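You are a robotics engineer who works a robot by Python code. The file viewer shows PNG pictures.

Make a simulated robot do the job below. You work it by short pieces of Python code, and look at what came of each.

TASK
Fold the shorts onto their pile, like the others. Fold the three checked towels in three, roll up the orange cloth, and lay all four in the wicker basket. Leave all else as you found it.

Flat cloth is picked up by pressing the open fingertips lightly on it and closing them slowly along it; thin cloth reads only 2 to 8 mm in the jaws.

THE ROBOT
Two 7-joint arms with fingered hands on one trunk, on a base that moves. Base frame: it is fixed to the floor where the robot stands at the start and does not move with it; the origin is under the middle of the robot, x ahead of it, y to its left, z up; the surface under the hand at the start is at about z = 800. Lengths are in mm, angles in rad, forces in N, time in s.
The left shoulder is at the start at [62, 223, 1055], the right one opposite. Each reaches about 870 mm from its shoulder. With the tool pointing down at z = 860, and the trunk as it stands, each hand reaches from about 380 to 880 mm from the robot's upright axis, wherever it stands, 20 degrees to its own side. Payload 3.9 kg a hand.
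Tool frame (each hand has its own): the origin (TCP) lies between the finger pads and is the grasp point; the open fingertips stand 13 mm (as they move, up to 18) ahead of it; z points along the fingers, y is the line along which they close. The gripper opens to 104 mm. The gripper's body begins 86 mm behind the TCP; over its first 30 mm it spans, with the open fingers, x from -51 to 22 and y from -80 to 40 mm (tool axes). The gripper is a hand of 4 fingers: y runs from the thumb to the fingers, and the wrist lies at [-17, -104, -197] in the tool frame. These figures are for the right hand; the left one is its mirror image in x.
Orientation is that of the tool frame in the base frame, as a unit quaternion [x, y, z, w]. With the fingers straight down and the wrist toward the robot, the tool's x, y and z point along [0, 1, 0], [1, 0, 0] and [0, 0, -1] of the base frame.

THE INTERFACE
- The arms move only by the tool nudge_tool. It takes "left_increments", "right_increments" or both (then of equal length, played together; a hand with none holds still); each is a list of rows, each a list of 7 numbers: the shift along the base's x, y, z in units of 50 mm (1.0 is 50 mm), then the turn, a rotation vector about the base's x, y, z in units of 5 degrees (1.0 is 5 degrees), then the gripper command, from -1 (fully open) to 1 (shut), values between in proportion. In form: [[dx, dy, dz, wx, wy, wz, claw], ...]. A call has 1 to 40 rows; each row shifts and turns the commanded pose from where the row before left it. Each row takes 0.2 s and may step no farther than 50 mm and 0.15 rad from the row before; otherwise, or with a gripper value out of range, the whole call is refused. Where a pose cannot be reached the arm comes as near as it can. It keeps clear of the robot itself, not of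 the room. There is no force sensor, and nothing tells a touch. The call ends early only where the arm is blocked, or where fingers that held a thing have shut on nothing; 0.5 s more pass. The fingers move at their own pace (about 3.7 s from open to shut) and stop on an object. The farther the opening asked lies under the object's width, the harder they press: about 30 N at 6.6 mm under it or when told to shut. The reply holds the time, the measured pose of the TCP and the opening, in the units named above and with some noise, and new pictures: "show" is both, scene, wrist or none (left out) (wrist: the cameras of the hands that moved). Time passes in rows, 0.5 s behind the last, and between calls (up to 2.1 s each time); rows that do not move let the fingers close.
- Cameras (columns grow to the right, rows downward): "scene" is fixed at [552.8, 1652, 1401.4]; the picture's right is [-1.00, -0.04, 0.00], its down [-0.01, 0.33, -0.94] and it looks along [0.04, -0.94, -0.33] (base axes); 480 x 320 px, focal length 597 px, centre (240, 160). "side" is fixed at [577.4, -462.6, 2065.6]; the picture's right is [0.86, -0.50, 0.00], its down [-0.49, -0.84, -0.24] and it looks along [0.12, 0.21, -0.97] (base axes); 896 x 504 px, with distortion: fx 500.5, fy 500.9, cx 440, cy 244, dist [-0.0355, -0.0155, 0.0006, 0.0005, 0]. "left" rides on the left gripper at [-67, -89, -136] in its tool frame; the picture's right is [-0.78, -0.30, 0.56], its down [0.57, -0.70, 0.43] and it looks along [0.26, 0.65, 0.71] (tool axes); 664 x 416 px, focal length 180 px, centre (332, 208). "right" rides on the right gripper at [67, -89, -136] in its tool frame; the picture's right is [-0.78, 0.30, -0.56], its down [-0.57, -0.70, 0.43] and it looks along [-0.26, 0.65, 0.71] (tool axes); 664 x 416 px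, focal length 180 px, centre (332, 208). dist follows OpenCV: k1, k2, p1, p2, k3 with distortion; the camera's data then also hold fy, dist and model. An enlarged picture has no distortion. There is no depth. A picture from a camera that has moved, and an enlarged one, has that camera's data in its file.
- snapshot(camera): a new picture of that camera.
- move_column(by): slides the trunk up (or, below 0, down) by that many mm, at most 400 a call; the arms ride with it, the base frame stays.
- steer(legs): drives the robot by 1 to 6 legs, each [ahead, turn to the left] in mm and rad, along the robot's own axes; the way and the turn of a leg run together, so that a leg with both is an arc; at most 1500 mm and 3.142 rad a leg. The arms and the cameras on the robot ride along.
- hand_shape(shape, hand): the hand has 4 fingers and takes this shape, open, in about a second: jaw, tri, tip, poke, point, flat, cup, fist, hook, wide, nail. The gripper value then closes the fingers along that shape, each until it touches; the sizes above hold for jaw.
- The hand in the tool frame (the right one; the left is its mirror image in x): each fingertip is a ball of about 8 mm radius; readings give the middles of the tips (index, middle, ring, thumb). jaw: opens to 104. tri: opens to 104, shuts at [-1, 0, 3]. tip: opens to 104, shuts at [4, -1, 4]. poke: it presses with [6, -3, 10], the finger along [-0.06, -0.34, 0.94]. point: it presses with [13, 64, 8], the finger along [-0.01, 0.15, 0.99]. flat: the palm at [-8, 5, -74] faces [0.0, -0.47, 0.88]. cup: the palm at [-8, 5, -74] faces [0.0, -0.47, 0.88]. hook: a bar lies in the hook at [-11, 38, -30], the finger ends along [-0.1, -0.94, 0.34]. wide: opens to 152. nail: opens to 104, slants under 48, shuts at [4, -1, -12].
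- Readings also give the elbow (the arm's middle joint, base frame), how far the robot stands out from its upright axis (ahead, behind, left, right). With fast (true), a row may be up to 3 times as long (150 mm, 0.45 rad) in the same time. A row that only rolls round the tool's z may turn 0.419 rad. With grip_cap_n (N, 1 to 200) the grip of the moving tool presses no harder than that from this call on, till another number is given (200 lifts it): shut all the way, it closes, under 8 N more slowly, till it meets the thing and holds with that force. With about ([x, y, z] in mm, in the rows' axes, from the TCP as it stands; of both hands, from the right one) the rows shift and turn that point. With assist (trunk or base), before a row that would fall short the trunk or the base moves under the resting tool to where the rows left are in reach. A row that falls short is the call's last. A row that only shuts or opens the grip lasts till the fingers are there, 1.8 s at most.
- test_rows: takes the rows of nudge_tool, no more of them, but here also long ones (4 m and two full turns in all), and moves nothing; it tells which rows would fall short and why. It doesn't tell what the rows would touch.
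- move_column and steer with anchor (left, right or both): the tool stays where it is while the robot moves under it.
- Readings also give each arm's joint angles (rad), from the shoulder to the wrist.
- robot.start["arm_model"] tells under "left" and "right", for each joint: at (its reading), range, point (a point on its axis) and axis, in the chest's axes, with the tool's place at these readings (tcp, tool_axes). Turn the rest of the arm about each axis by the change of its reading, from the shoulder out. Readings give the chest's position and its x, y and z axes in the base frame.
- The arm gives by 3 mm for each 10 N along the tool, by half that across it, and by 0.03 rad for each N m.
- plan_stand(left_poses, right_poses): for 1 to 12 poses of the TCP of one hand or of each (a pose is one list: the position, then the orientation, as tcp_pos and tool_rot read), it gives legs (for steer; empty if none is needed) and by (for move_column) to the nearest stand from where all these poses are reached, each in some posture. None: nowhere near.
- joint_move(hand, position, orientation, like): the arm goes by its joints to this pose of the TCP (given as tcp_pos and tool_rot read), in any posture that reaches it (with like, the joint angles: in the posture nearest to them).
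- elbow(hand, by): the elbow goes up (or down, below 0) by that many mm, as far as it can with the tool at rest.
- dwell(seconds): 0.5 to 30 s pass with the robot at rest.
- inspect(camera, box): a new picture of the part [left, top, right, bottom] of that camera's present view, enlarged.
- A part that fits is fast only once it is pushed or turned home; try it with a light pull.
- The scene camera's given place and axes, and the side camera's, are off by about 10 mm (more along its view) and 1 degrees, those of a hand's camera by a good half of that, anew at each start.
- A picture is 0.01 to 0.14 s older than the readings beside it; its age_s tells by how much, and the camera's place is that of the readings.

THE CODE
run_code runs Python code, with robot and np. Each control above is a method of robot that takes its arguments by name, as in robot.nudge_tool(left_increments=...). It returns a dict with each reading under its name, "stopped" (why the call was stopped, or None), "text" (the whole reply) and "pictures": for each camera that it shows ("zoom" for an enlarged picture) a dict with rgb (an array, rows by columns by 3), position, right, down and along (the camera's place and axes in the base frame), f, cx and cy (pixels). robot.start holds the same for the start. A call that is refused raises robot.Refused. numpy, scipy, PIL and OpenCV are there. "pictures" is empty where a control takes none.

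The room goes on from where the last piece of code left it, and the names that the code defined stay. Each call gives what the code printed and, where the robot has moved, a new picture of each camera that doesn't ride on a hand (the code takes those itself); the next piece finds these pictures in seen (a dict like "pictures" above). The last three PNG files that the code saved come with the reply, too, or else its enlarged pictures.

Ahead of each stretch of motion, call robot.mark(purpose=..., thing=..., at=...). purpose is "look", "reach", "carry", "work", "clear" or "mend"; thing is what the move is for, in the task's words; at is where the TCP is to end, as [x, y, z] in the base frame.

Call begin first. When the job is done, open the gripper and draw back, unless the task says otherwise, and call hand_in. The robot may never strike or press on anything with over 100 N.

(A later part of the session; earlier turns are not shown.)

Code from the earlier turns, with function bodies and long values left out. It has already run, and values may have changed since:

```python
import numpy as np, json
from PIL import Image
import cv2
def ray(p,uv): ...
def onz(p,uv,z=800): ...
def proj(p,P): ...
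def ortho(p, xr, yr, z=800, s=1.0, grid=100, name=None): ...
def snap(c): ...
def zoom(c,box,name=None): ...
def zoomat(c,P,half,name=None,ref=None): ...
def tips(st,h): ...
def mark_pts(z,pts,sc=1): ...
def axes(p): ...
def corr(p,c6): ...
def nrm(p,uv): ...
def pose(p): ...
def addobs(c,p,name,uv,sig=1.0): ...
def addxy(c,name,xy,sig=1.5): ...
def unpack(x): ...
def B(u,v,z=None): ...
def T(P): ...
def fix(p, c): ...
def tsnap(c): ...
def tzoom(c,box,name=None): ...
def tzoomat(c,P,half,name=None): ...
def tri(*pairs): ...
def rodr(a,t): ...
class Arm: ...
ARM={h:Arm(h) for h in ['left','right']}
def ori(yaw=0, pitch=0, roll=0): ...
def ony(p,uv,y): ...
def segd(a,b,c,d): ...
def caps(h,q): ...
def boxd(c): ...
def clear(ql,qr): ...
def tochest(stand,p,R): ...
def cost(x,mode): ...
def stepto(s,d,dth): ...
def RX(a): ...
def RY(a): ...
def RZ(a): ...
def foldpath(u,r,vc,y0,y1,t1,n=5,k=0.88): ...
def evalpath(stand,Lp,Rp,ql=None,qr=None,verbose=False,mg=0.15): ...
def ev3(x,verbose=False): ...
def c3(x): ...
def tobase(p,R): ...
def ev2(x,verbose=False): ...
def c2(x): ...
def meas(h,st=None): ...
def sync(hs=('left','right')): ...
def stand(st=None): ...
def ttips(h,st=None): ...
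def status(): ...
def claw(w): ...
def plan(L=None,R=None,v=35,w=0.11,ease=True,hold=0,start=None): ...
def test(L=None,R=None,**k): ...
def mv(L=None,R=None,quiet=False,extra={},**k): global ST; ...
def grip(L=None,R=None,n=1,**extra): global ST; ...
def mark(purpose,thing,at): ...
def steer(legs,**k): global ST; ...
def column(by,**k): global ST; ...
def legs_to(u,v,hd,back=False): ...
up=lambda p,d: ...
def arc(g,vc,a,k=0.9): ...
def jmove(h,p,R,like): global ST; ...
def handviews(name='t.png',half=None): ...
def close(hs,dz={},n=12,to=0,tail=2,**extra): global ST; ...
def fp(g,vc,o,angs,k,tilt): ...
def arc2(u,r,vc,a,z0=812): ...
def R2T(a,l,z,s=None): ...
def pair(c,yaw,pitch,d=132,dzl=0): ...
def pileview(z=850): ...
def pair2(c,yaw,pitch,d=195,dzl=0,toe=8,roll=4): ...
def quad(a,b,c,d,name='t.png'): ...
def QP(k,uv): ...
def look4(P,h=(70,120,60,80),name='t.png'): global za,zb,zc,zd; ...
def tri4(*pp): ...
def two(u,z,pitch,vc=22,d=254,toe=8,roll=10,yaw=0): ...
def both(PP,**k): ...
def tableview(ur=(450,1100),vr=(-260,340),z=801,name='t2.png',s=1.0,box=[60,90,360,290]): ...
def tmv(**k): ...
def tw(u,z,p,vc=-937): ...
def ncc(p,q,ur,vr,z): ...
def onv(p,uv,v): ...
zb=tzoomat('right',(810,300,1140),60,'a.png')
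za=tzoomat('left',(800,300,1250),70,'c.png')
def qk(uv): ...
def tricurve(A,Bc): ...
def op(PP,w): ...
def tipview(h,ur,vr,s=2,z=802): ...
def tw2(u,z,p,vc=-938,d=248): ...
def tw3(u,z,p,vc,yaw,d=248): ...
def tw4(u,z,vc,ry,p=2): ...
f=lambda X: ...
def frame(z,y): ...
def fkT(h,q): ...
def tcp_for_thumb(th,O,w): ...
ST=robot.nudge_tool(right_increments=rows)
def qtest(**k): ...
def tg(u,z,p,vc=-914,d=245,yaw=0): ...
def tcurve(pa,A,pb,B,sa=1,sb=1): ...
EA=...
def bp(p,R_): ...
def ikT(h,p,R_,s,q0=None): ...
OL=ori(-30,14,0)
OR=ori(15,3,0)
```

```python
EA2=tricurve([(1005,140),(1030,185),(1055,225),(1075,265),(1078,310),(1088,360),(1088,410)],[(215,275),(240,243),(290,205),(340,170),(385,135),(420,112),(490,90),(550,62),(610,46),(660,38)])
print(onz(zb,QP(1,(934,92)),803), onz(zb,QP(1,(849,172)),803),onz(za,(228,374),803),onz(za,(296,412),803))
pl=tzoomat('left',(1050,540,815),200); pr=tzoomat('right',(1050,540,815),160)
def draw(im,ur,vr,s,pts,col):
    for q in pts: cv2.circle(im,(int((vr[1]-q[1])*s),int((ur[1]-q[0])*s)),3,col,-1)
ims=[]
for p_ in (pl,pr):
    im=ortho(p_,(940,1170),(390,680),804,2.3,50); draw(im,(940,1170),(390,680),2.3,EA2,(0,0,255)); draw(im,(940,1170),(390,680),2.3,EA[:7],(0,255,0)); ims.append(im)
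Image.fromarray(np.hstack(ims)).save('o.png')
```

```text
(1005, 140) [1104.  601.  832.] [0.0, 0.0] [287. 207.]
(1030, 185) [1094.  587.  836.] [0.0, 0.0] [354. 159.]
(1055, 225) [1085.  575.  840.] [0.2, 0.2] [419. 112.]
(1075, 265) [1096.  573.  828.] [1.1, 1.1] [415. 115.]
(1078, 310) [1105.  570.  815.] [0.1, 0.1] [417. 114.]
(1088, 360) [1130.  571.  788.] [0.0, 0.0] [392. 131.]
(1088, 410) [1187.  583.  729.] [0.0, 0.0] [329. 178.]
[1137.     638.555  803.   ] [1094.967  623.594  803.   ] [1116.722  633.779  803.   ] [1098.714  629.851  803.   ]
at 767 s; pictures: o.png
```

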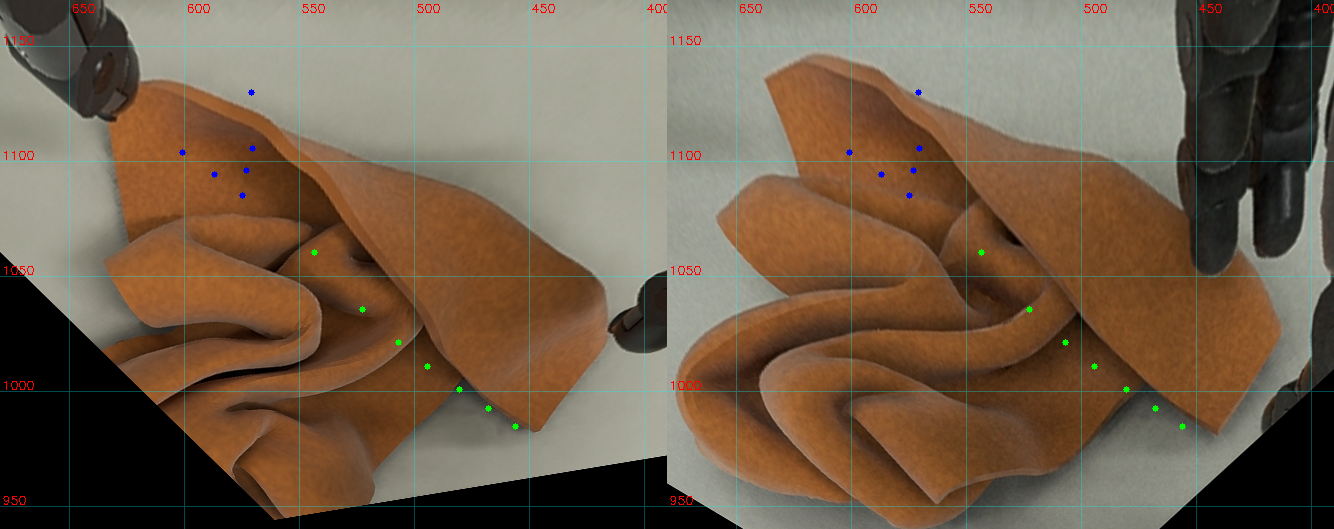

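```python
OL=ori(-20,1,0); OR=ori(12,4,0)
mark('reach','orange cloth',(1124,592,811))
tmv(L=[((1120,594,850),OL,36),((1124,592,812),OL,36)],R=[((1003,447,840),OR,36),((1008,449,813),OR,36)],v=22)
look4((1060,520,815),(220,220,70,60))
```

```text
6 rows: every row is in reach
left fingertips at the last pose, as now bent (base frame): [[998.0, 811.0, 808.0], [1000.0, 832.0, 808.0], [1003.0, 853.0, 812.0], [933.0, 829.0, 809.0]]
right fingertips at the last pose, as now bent (base frame): [[907.0, 680.0, 810.0], [915.0, 662.0, 810.0], [924.0, 643.0, 813.0], [857.0, 647.0, 807.0]]
t 768.9 stand [ 351.6  324.9   -0.4 1200.4] stopped None
left [1123.6  592.2  812.4] err [-0.4  0.2  0.4] rot err 0.2 w 35.3 q [ 1.01  0.62 -0.99  0.76  1.3  -0.68 -0.11] tipz [808.5 808.5 812.4 809.5]
right [1007.9  449.4  815.4] err [-0.1  0.4  2.4] rot err 0.6 w 37.0 q [ 0.91  0.04 -1.07  1.03  0.2  -1.    1.05] tipz [813.8 815.3 816.8 811. ]
at 769 s; pictures: scene, side, t.png
```

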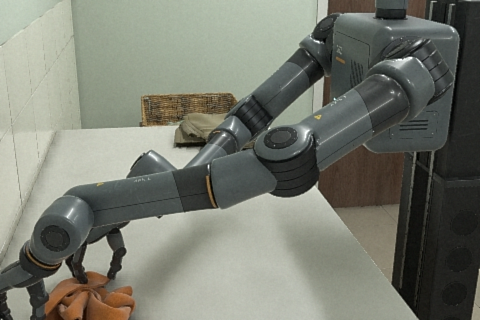

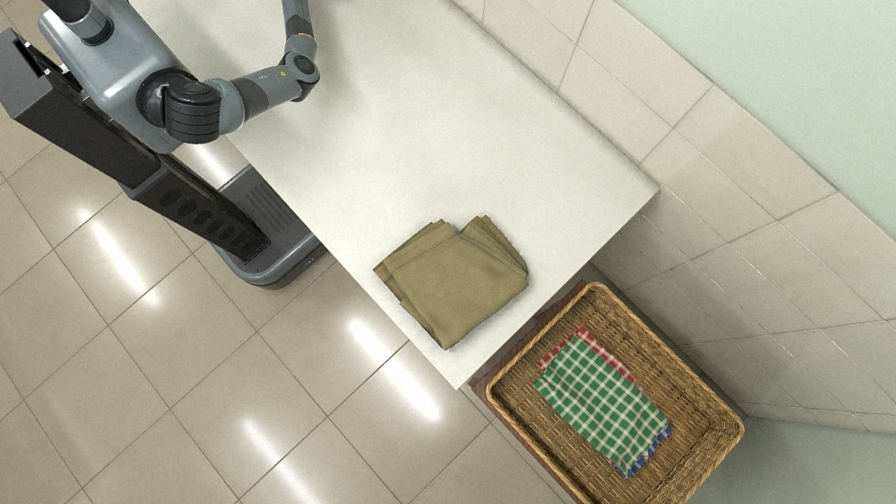

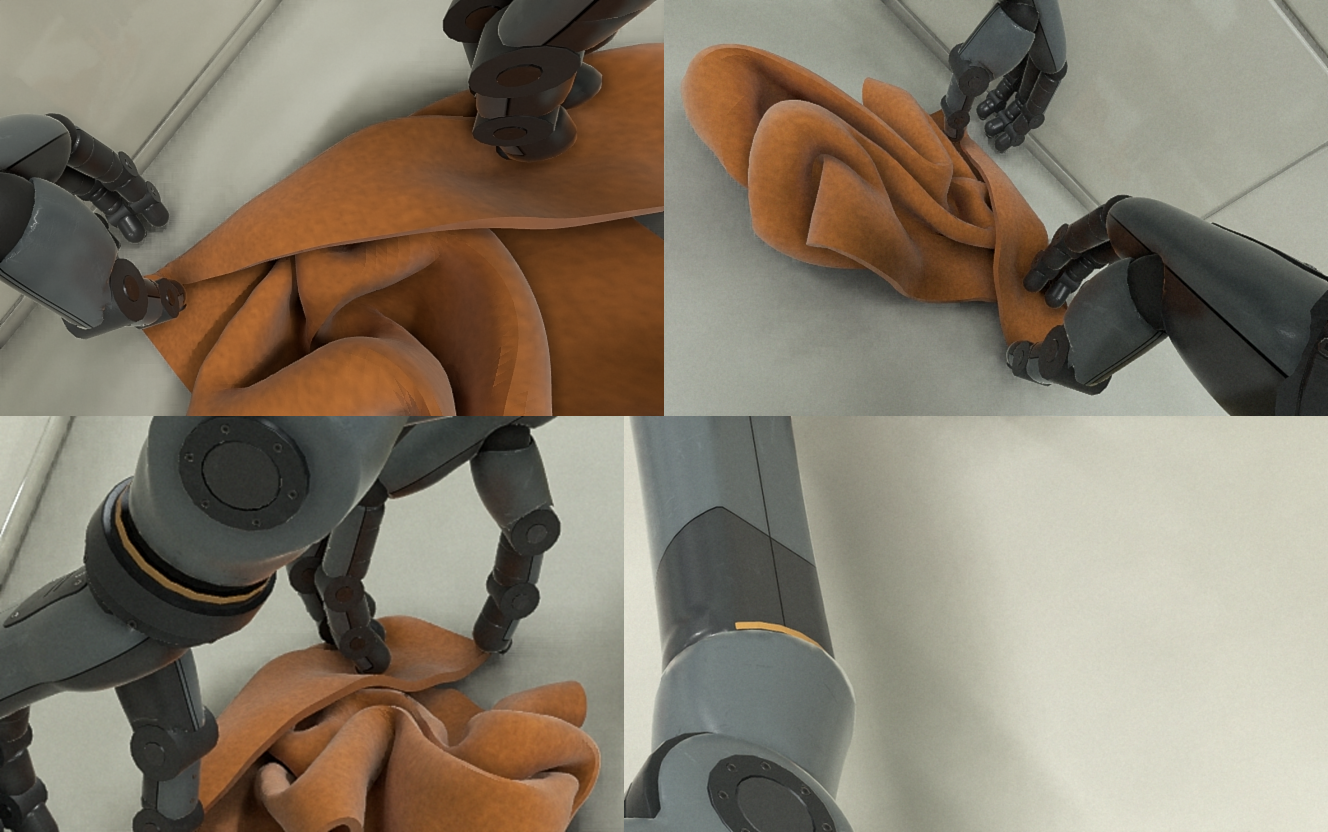

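```python
quad(tzoomat('left',(1124,592,808),60),tzoomat('right',(1008,449,808),60),tzoomat('scene',(1008,449,815),35),tzoomat('right',(1124,592,812),40))
```

```text
at 769 s; pictures: t.png
```

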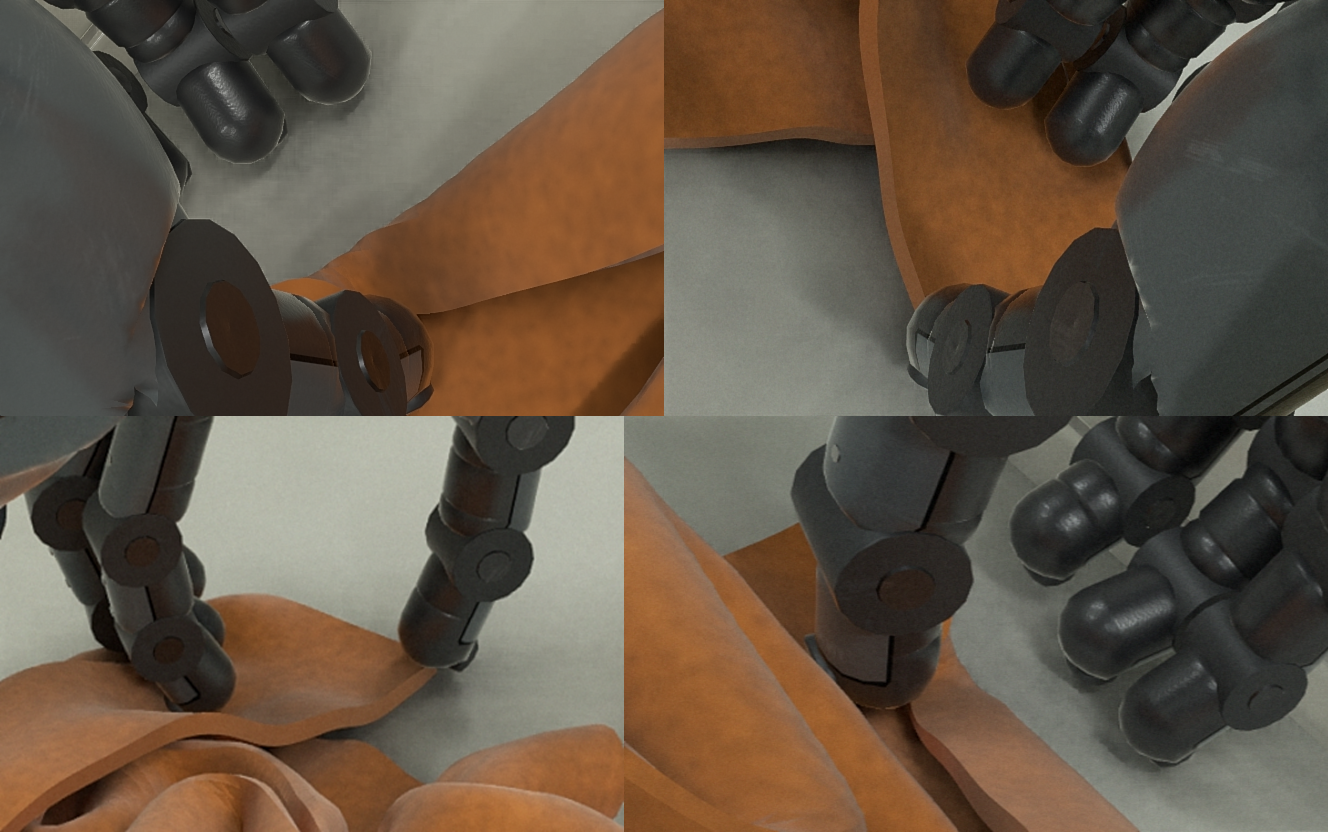

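```python
print(ttips('left'))
th=ttips('left')[3]
quad(tzoomat('left',th+[5,-8,-4],32),tzoomat('right',th+[3,-3,-6],18),tzoomat('scene',th,40),tzoomat('left',th,100))
```

```text
[[1144.613  574.037  808.457]
 [1152.097  593.022  808.483]
 [1159.154  613.33   812.398]
 [1098.382  601.4    809.521]]
at 769 s; pictures: t.png
```

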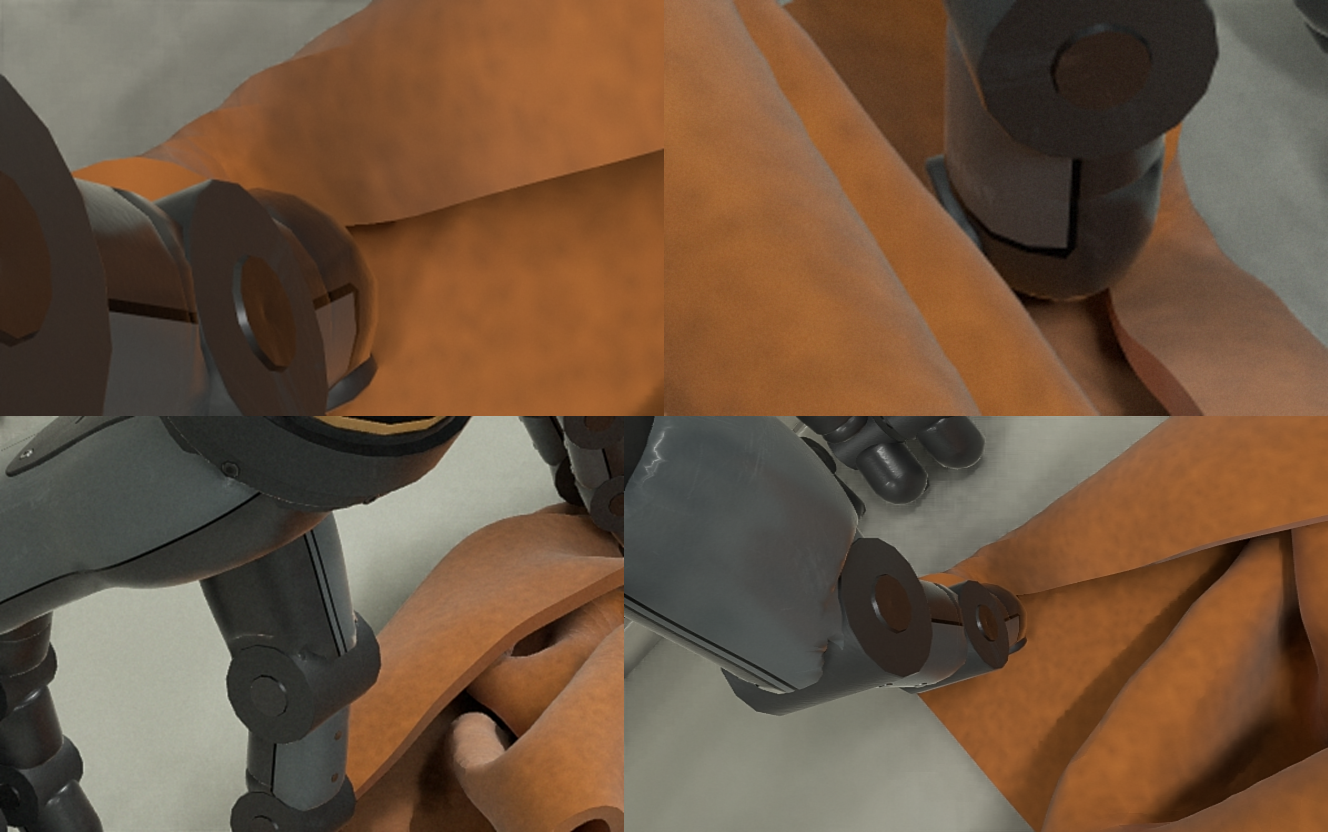

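```python
mark('mend','orange cloth',(1109,597,812))
mv(L=[((1121,593,830),OL),((1109,597,828),OL),((1109,597,812),OL)],v=12)
th=ttips('left')[3]
quad(tzoomat('left',th+[5,-8,-4],40),tzoomat('right',th+[3,-3,-2],25),tzoomat('scene',th,40),tzoomat('left',th,100))
```

```text
t 770.8 stand [ 352.   325.    -0.4 1200.9] stopped None
left [1108.4  597.2  811.8] err [-0.6  0.2 -0.2] rot err 0.3 w 35.3 q [ 0.95  0.72 -1.01  0.93  1.26 -0.67 -0.01] tipz [807.9 807.9 811.8 808.9]
right [1008.5  449.8  815.3] err [0.5 0.8 2.3] rot err 0.6 w 30.8 q [ 0.91  0.04 -1.07  1.03  0.2  -1.    1.05] tipz [813.9 813.4 816.5 812.1]
at 771 s; pictures: scene, side, t.png
```

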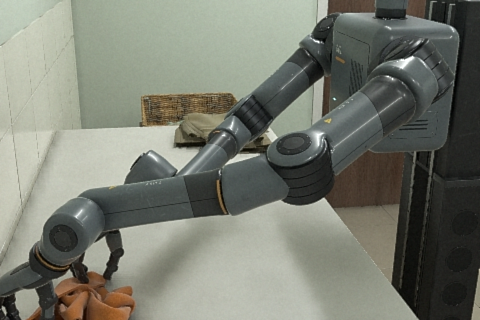

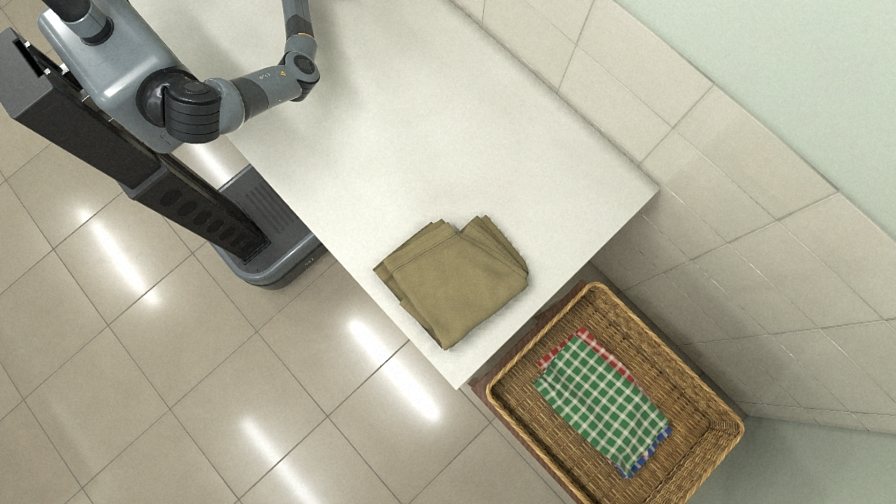

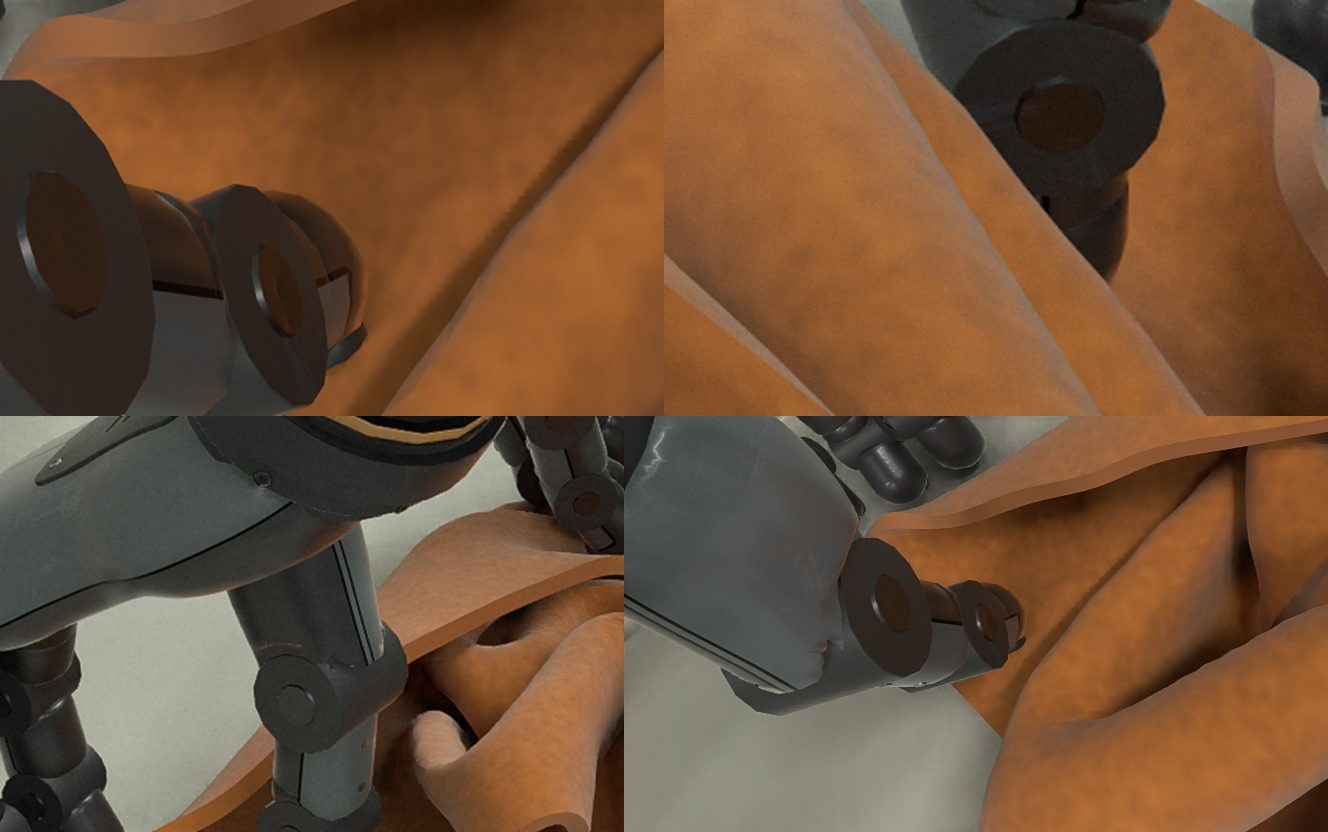

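```python
mark('reach','orange cloth',(1109,597,812))
grip(L=0,R=0,n=2)
quad(tzoomat('left',(1109,597,812),110),tzoomat('right',(1008,449,812),110),tzoomat('scene',(1008,449,815),45),tzoomat('right',(1109,597,815),40))
```

```text
t 772.7 stand [ 351.8  325.    -0.4 1200.9] stopped stopped in row 1 (right hand): the held thing left the tool; the commanded pose is now the measured one
left [1108.9  596.6  812.5] err [-0.1 -0.4  0.5] rot err 0.3 w 0.0 q [ 0.96  0.72 -1.01  0.93  1.26 -0.67 -0.01] tipz [807.4 807.1 811.3 808.4]
right [1007.9  449.4  816.1] err [-0.1  0.4  3.1] rot err 0.6 w 0.0 q [ 0.91  0.04 -1.07  1.03  0.2  -1.01  1.05] tipz [812.4 812.9 816.2 811.5]
at 773 s; pictures: scene, side, t.png
```

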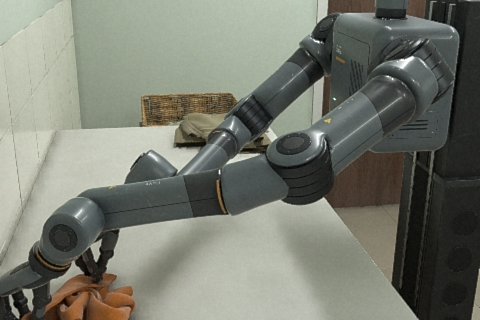

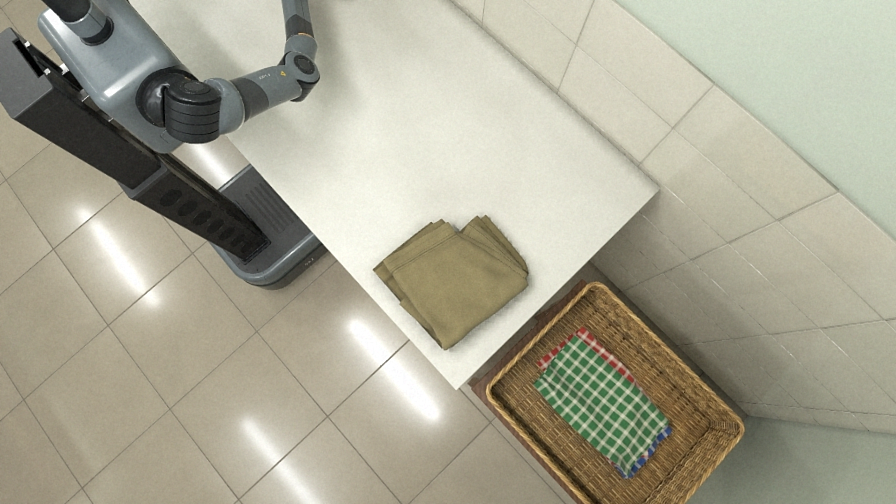

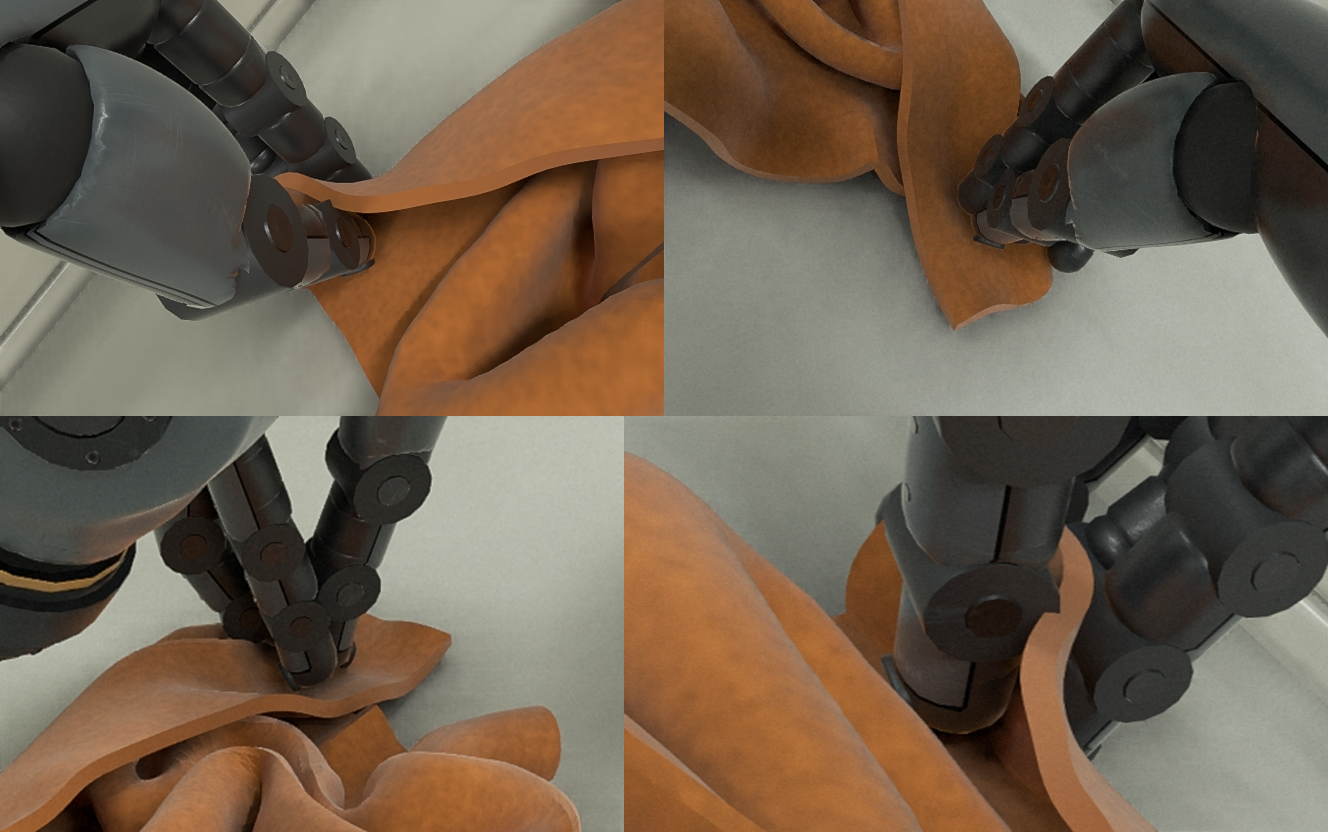

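```python
sync()
mark('mend','orange cloth',(1112,590,930))
OR2=ori(-5,8,0)
tmv(L=[((1109,597,822),OL,0),((1112,590,930),ori(-22,6,0),0)],R=[((1004,446,850),OR,20),((985,435,875),OR2,50)],v=20)
look4((1010,480,830),(200,200,70,60))
```

```text
9 rows: every row is in reach
left fingertips at the last pose, as now bent (base frame): [[958.0, 813.0, 926.0], [960.0, 831.0, 925.0], [959.0, 850.0, 928.0], [945.0, 822.0, 924.0]]
right fingertips at the last pose, as now bent (base frame): [[868.0, 648.0, 870.0], [870.0, 631.0, 870.0], [869.0, 612.0, 873.0], [864.0, 639.0, 870.0]]
t 775.4 stand [ 352.6  325.4   -0.4 1201. ] stopped None
left [1112.5  590.4  929.4] err [ 0.5  0.4 -0.6] rot err 0.3 w 0.0 q [ 0.97  0.92 -0.91  1.25  1.22 -0.78  0.12] tipz [926.5 925.7 928.5 925.3]
right [985.  435.1 873.2] err [-0.   0.1 -1.8] rot err 0.4 w 49.6 q [ 0.86  0.05 -1.02  1.25  0.01 -1.36  1.3 ] tipz [873.5 873.6 877.8 865.3]
at 777 s; pictures: scene, side, t.png
```

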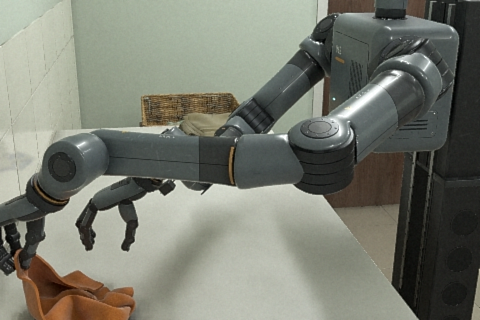

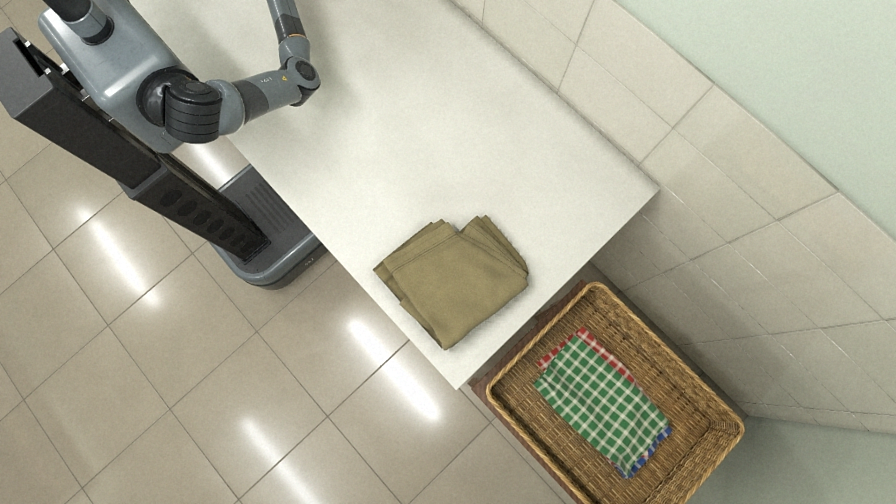

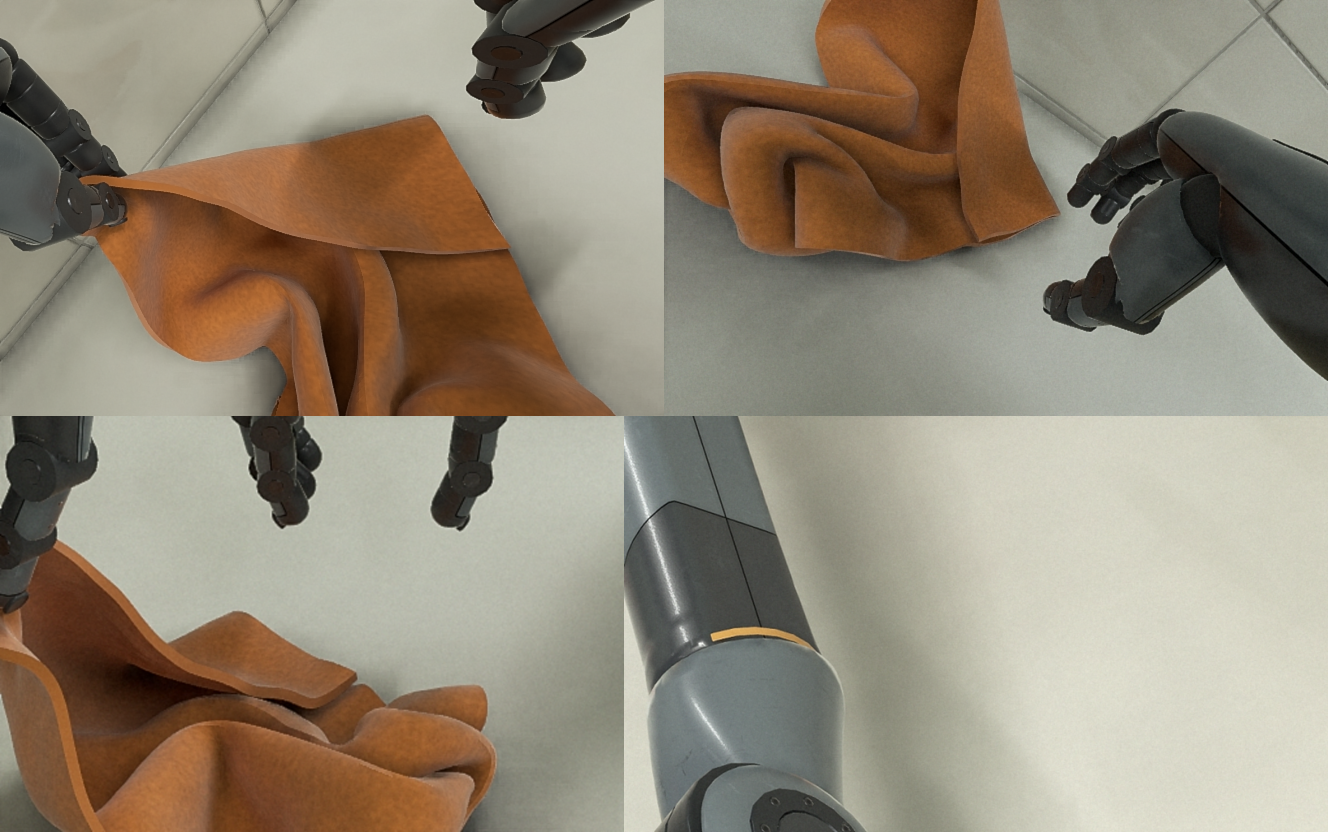

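```python
mark('work','orange cloth',(1112,590,1010))
tmv(L=[((1115,592,1012),ori(-22,10,0),0)],v=20)
look4((1040,500,850),(200,200,70,60))
```

```text
6 rows: every row is in reach
left fingertips at the last pose, as now bent (base frame): [[961.0, 816.0, 1008.0], [963.0, 834.0, 1008.0], [962.0, 852.0, 1010.0], [948.0, 825.0, 1007.0]]
t 778.6 stand [ 352.6  325.3   -0.4 1201.2] stopped None
left [1114.7  593.4 1010.8] err [-0.3  1.4 -1.2] rot err 0.4 w 0.0 q [ 1.02  1.01 -0.85  1.35  1.26 -0.84  0.14] tipz [1008.2 1007.3 1009.7 1006.1]
right [985.3 435.2 873.2] err [ 0.3  0.2 -1.8] rot err 0.5 w 49.6 q [ 0.86  0.05 -1.02  1.25  0.01 -1.36  1.3 ] tipz [873.5 873.6 877.8 865.3]
at 780 s; pictures: scene, side, t.png
```

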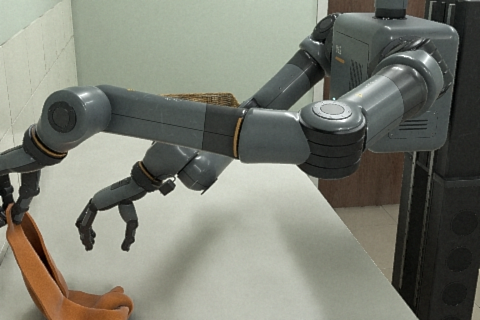

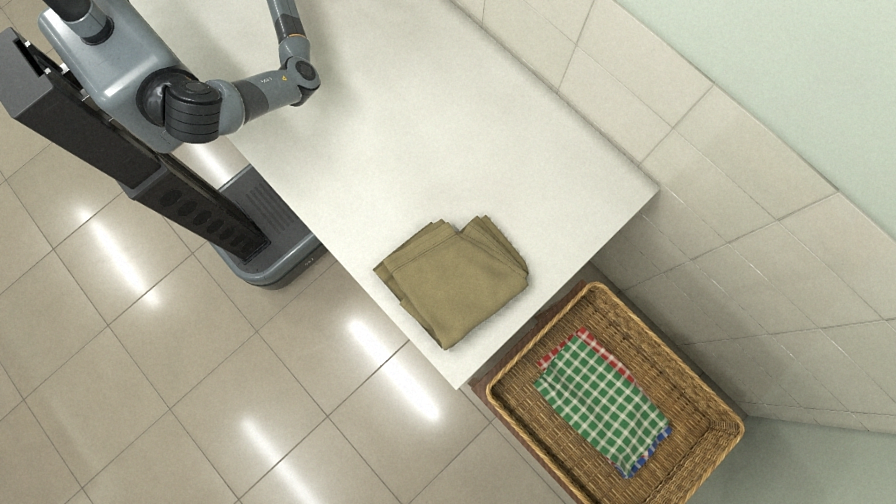

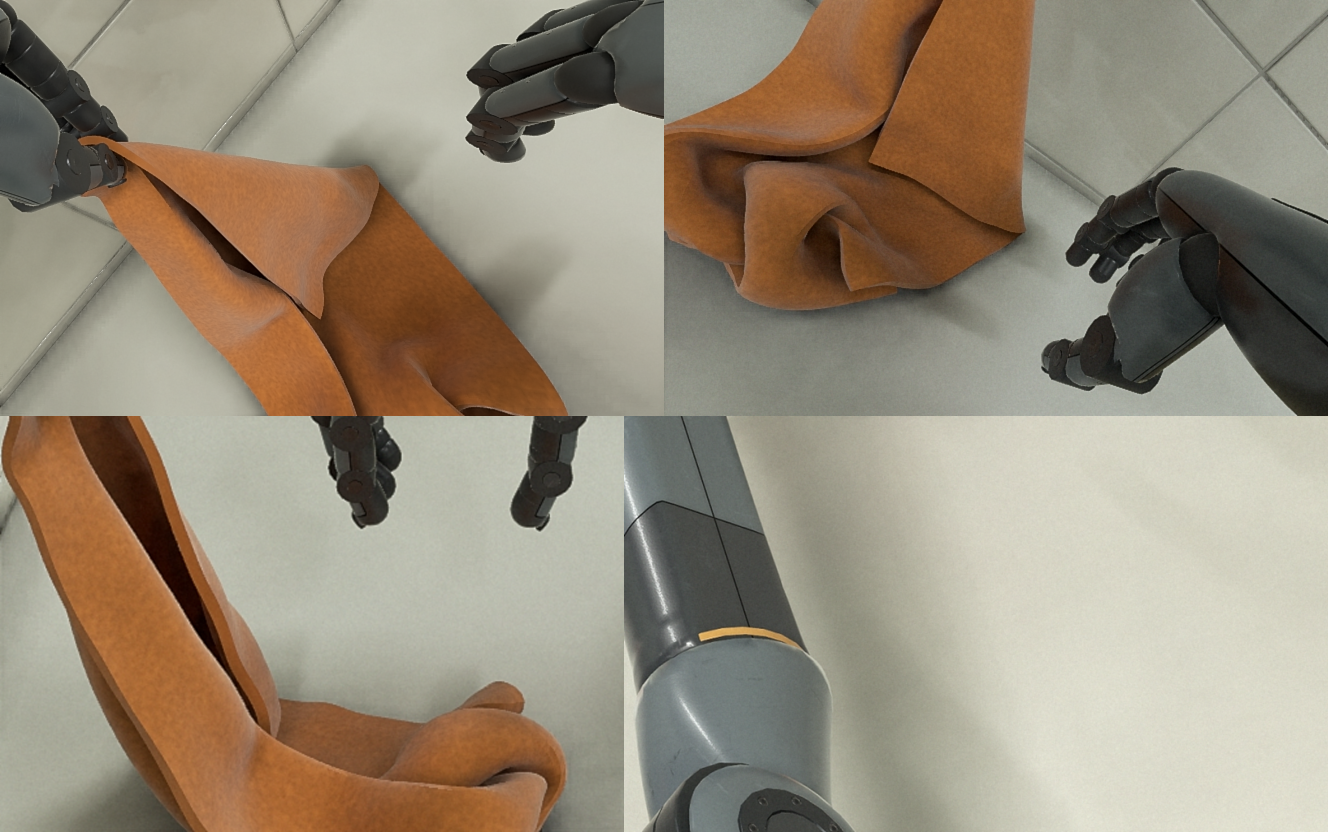

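```python
mark('work','orange cloth',(860,400,1290))
Lp=[((1040,540,1120),ori(-5,12,0),0),((870,410,1170),ori(28,14,0),0)]
Rp=[((860,300,905),ori(-15,4,20),50),((730,180,930),ori(-35,0,55),50)]
r=test(L=Lp,R=Rp,v=35)
s=stand()
for h,P in (('left',Lp),('right',Rp)):
    q=None
    for x in P: q,e=ikT(h,x[0],x[1],s,q); print(h,np.round(q,2),round(e,1))
```

```text
14 rows: right hand would fall short: row 12, 13 (row 12: joint 4 at its end (1 is at the shoulder); short by 19.0 mm and 0.07 rad; another posture of the arm reaches the last pose; with assist the robot looks for a place from which the rows are in reach)
left fingertips at the last pose, as now bent (base frame): [[766.0, 590.0, 1166.0], [754.0, 603.0, 1166.0], [739.0, 614.0, 1168.0], [751.0, 586.0, 1164.0]]
right fingertips at the last pose, as now bent (base frame): [[706.0, 332.0, 934.0], [702.0, 321.0, 917.0], [696.0, 307.0, 902.0], [642.0, 351.0, 927.0]]
left [ 1.1   1.23 -0.89  1.87  0.95 -1.11  0.89] 0.2
left [ 2.69  0.95 -2.24  2.32  1.48 -1.23  2.15] 0.1
right [ 0.29  0.48 -0.85  2.15 -0.07 -1.44  1.42] 0.0
right [-0.55  1.19 -0.6   2.46 -0.83 -0.67  2.71] 14.5
at 780 s; pictures: scene, side
```

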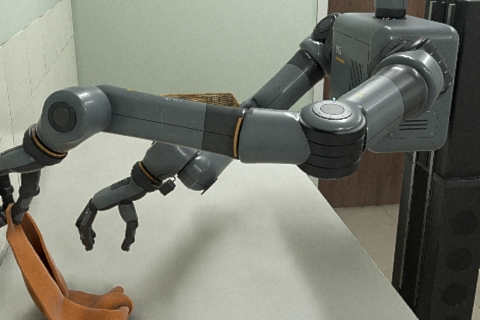

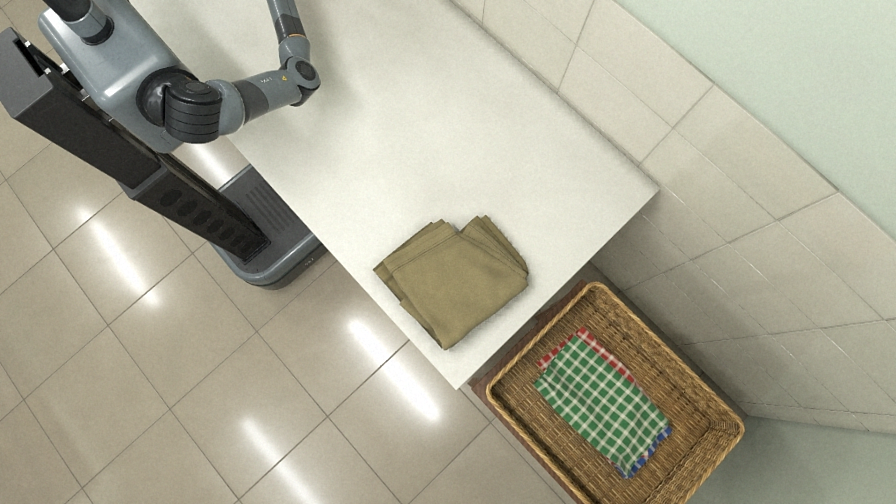

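```python
Lp=[((1060,545,1110),ori(-5,12,0),0),((970,440,1170),ori(22,16,0),0)]
Rp=[((900,310,905),ori(-12,4,20),50),((830,200,930),ori(-30,0,50),50)]
r=test(L=Lp,R=Rp,v=35)
for h,P in (('left',Lp),('right',Rp)):
    q=None
    for x in P: q,e=ikT(h,x[0],x[1],s,q); print(h,np.round(q,2),round(e,1))
if 'every row' in r['text']:
    mv(L=Lp,R=Rp,v=35); column(125)
    look4((970,440,1060),(250,250,150,150))
```

```text
12 rows: every row is in reach
left fingertips at the last pose, as now bent (base frame): [[857.0, 641.0, 1166.0], [846.0, 655.0, 1166.0], [833.0, 668.0, 1168.0], [842.0, 639.0, 1163.0]]
right fingertips at the last pose, as now bent (base frame): [[800.0, 377.0, 934.0], [796.0, 364.0, 918.0], [791.0, 348.0, 904.0], [734.0, 390.0, 927.0]]
left [ 1.12  1.19 -0.93  1.78  0.95 -1.07  0.86] 0.2
left [ 1.34  0.96 -1.01  2.04  0.72 -1.8   1.54] 0.5
right [ 0.39  0.45 -0.81  2.03  0.03 -1.36  1.36] 0.0
right [-0.27  0.63 -0.5   2.4  -0.1  -0.88  1.68] 0.1
t 785.5 stand [ 352.9  325.2   -0.4 1201.1] stopped None
left [ 970.   440.8 1168.3] err [-0.   0.8 -1.7] rot err 0.3 w 0.0 q [ 1.28  0.92 -0.94  2.03  0.66 -1.84  1.5 ] tipz [1166.3 1165.  1167.3 1162.9]
right [830.2 199.6 928.8] err [ 0.2 -0.4 -1.2] rot err 0.4 w 49.6 q [-0.27  0.63 -0.5   2.4  -0.08 -0.88  1.67] tipz [933.3 917.1 903.7 926.7]
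t 787.7 stand [ 353.   325.2   -0.4 1326.2] stopped None
left [ 970.4  440.6 1293.4] err [0. 0. 0.] rot err 0.0 w 0.0 q [ 1.28  0.92 -0.95  2.03  0.67 -1.83  1.51] tipz [1291.4 1290.4 1292.3 1288. ]
right [ 830.2  199.4 1053.2] err [0. 0. 0.] rot err 0.0 w 49.6 q [-0.27  0.63 -0.5   2.4  -0.08 -0.87  1.67] tipz [1057.7 1041.5 1028.2 1051.1]
at 789 s; pictures: scene, side, t.png
```

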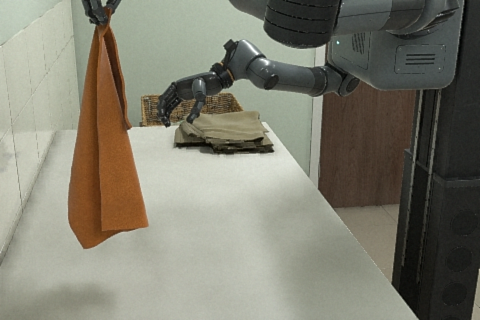

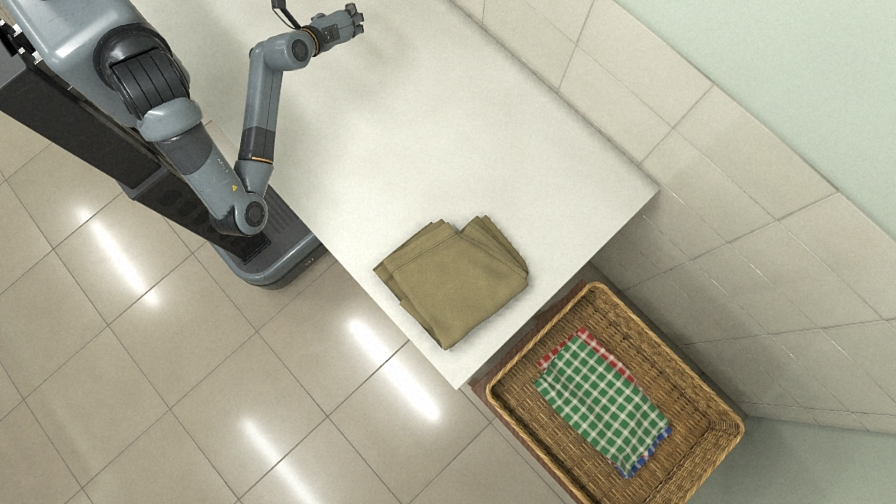

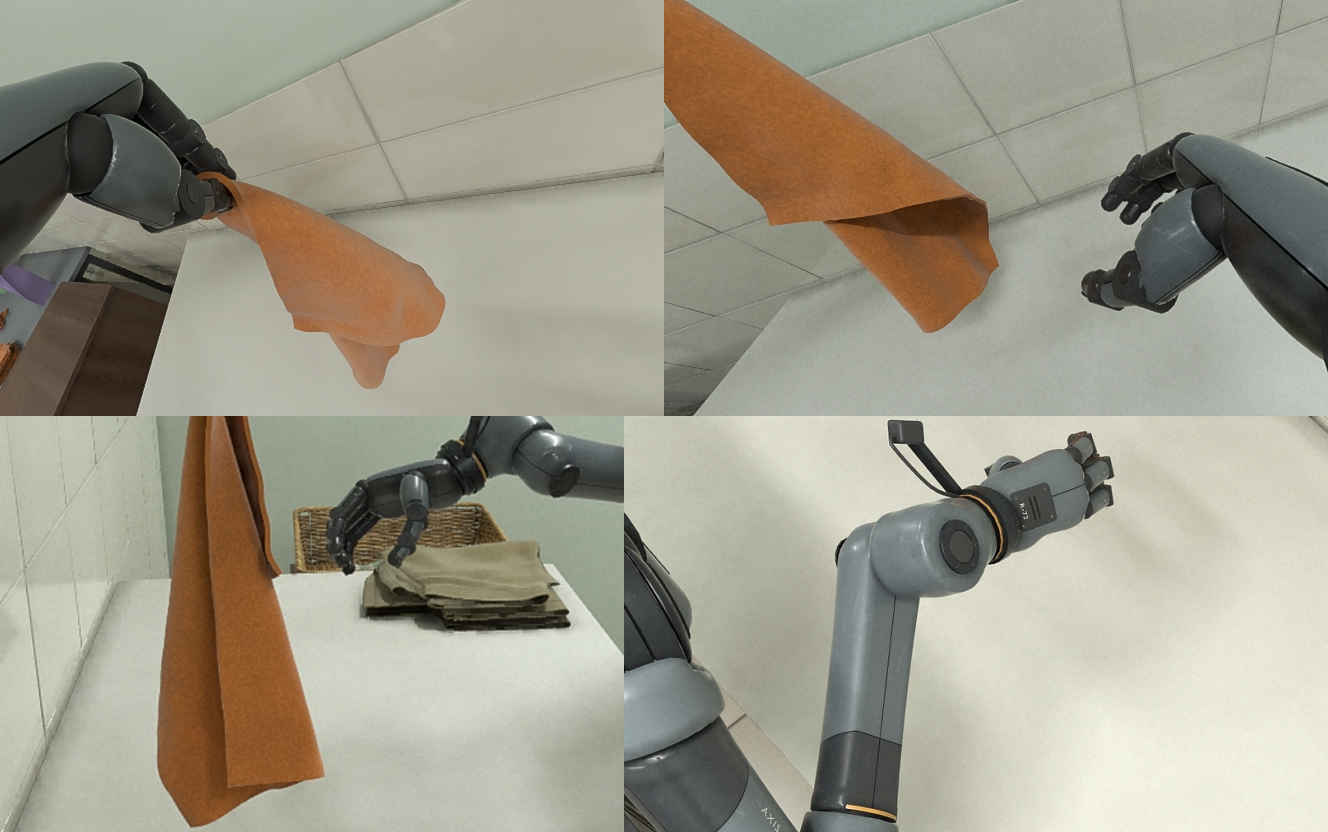

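```python
tri4((294,328),(770,224),(279,577))
tri4((228,787),(928,331))
Lp=[((975,420,1285),ori(-38,0,52),0)]
r=test(L=Lp,v=35,w=0.09)
print(ikT('left',Lp[0][0],Lp[0][1],stand()))
if 'every row' in r['text']:
    mv(L=Lp,v=35,w=0.09)
    look4((970,420,1060),(250,250,150,150))
```

```text
[ 920.9  478.6 1111.7] [1.1, 2.0, 2.6]
[939.6 490.8 909.9] [41.0, 41.0]
16 rows: every row is in reach
left fingertips at the last pose, as now bent (base frame): [[861.0, 622.0, 1277.0], [865.0, 632.0, 1292.0], [866.0, 641.0, 1308.0], [851.0, 631.0, 1284.0]]
(array([ 1.487,  0.99 , -1.278,  2.082,  0.627, -1.522,  0.475]), np.float64(0.0113711328345247))
t 794.9 stand [ 352.8  325.    -0.4 1326. ] stopped None
left [ 974.5  420.2 1285.5] err [-0.5  0.2  0.5] rot err 0.1 w 0.0 q [ 1.47  0.98 -1.25  2.08  0.62 -1.53  0.46] tipz [1276.2 1291.5 1308.5 1284. ]
right [ 830.1  199.5 1054. ] err [-0.2  0.1  0.8] rot err 0.1 w 49.6 q [-0.27  0.63 -0.5   2.4  -0.08 -0.88  1.67] tipz [1058.5 1042.3 1029.  1051.8]
at 796 s; pictures: scene, side, t.png
```

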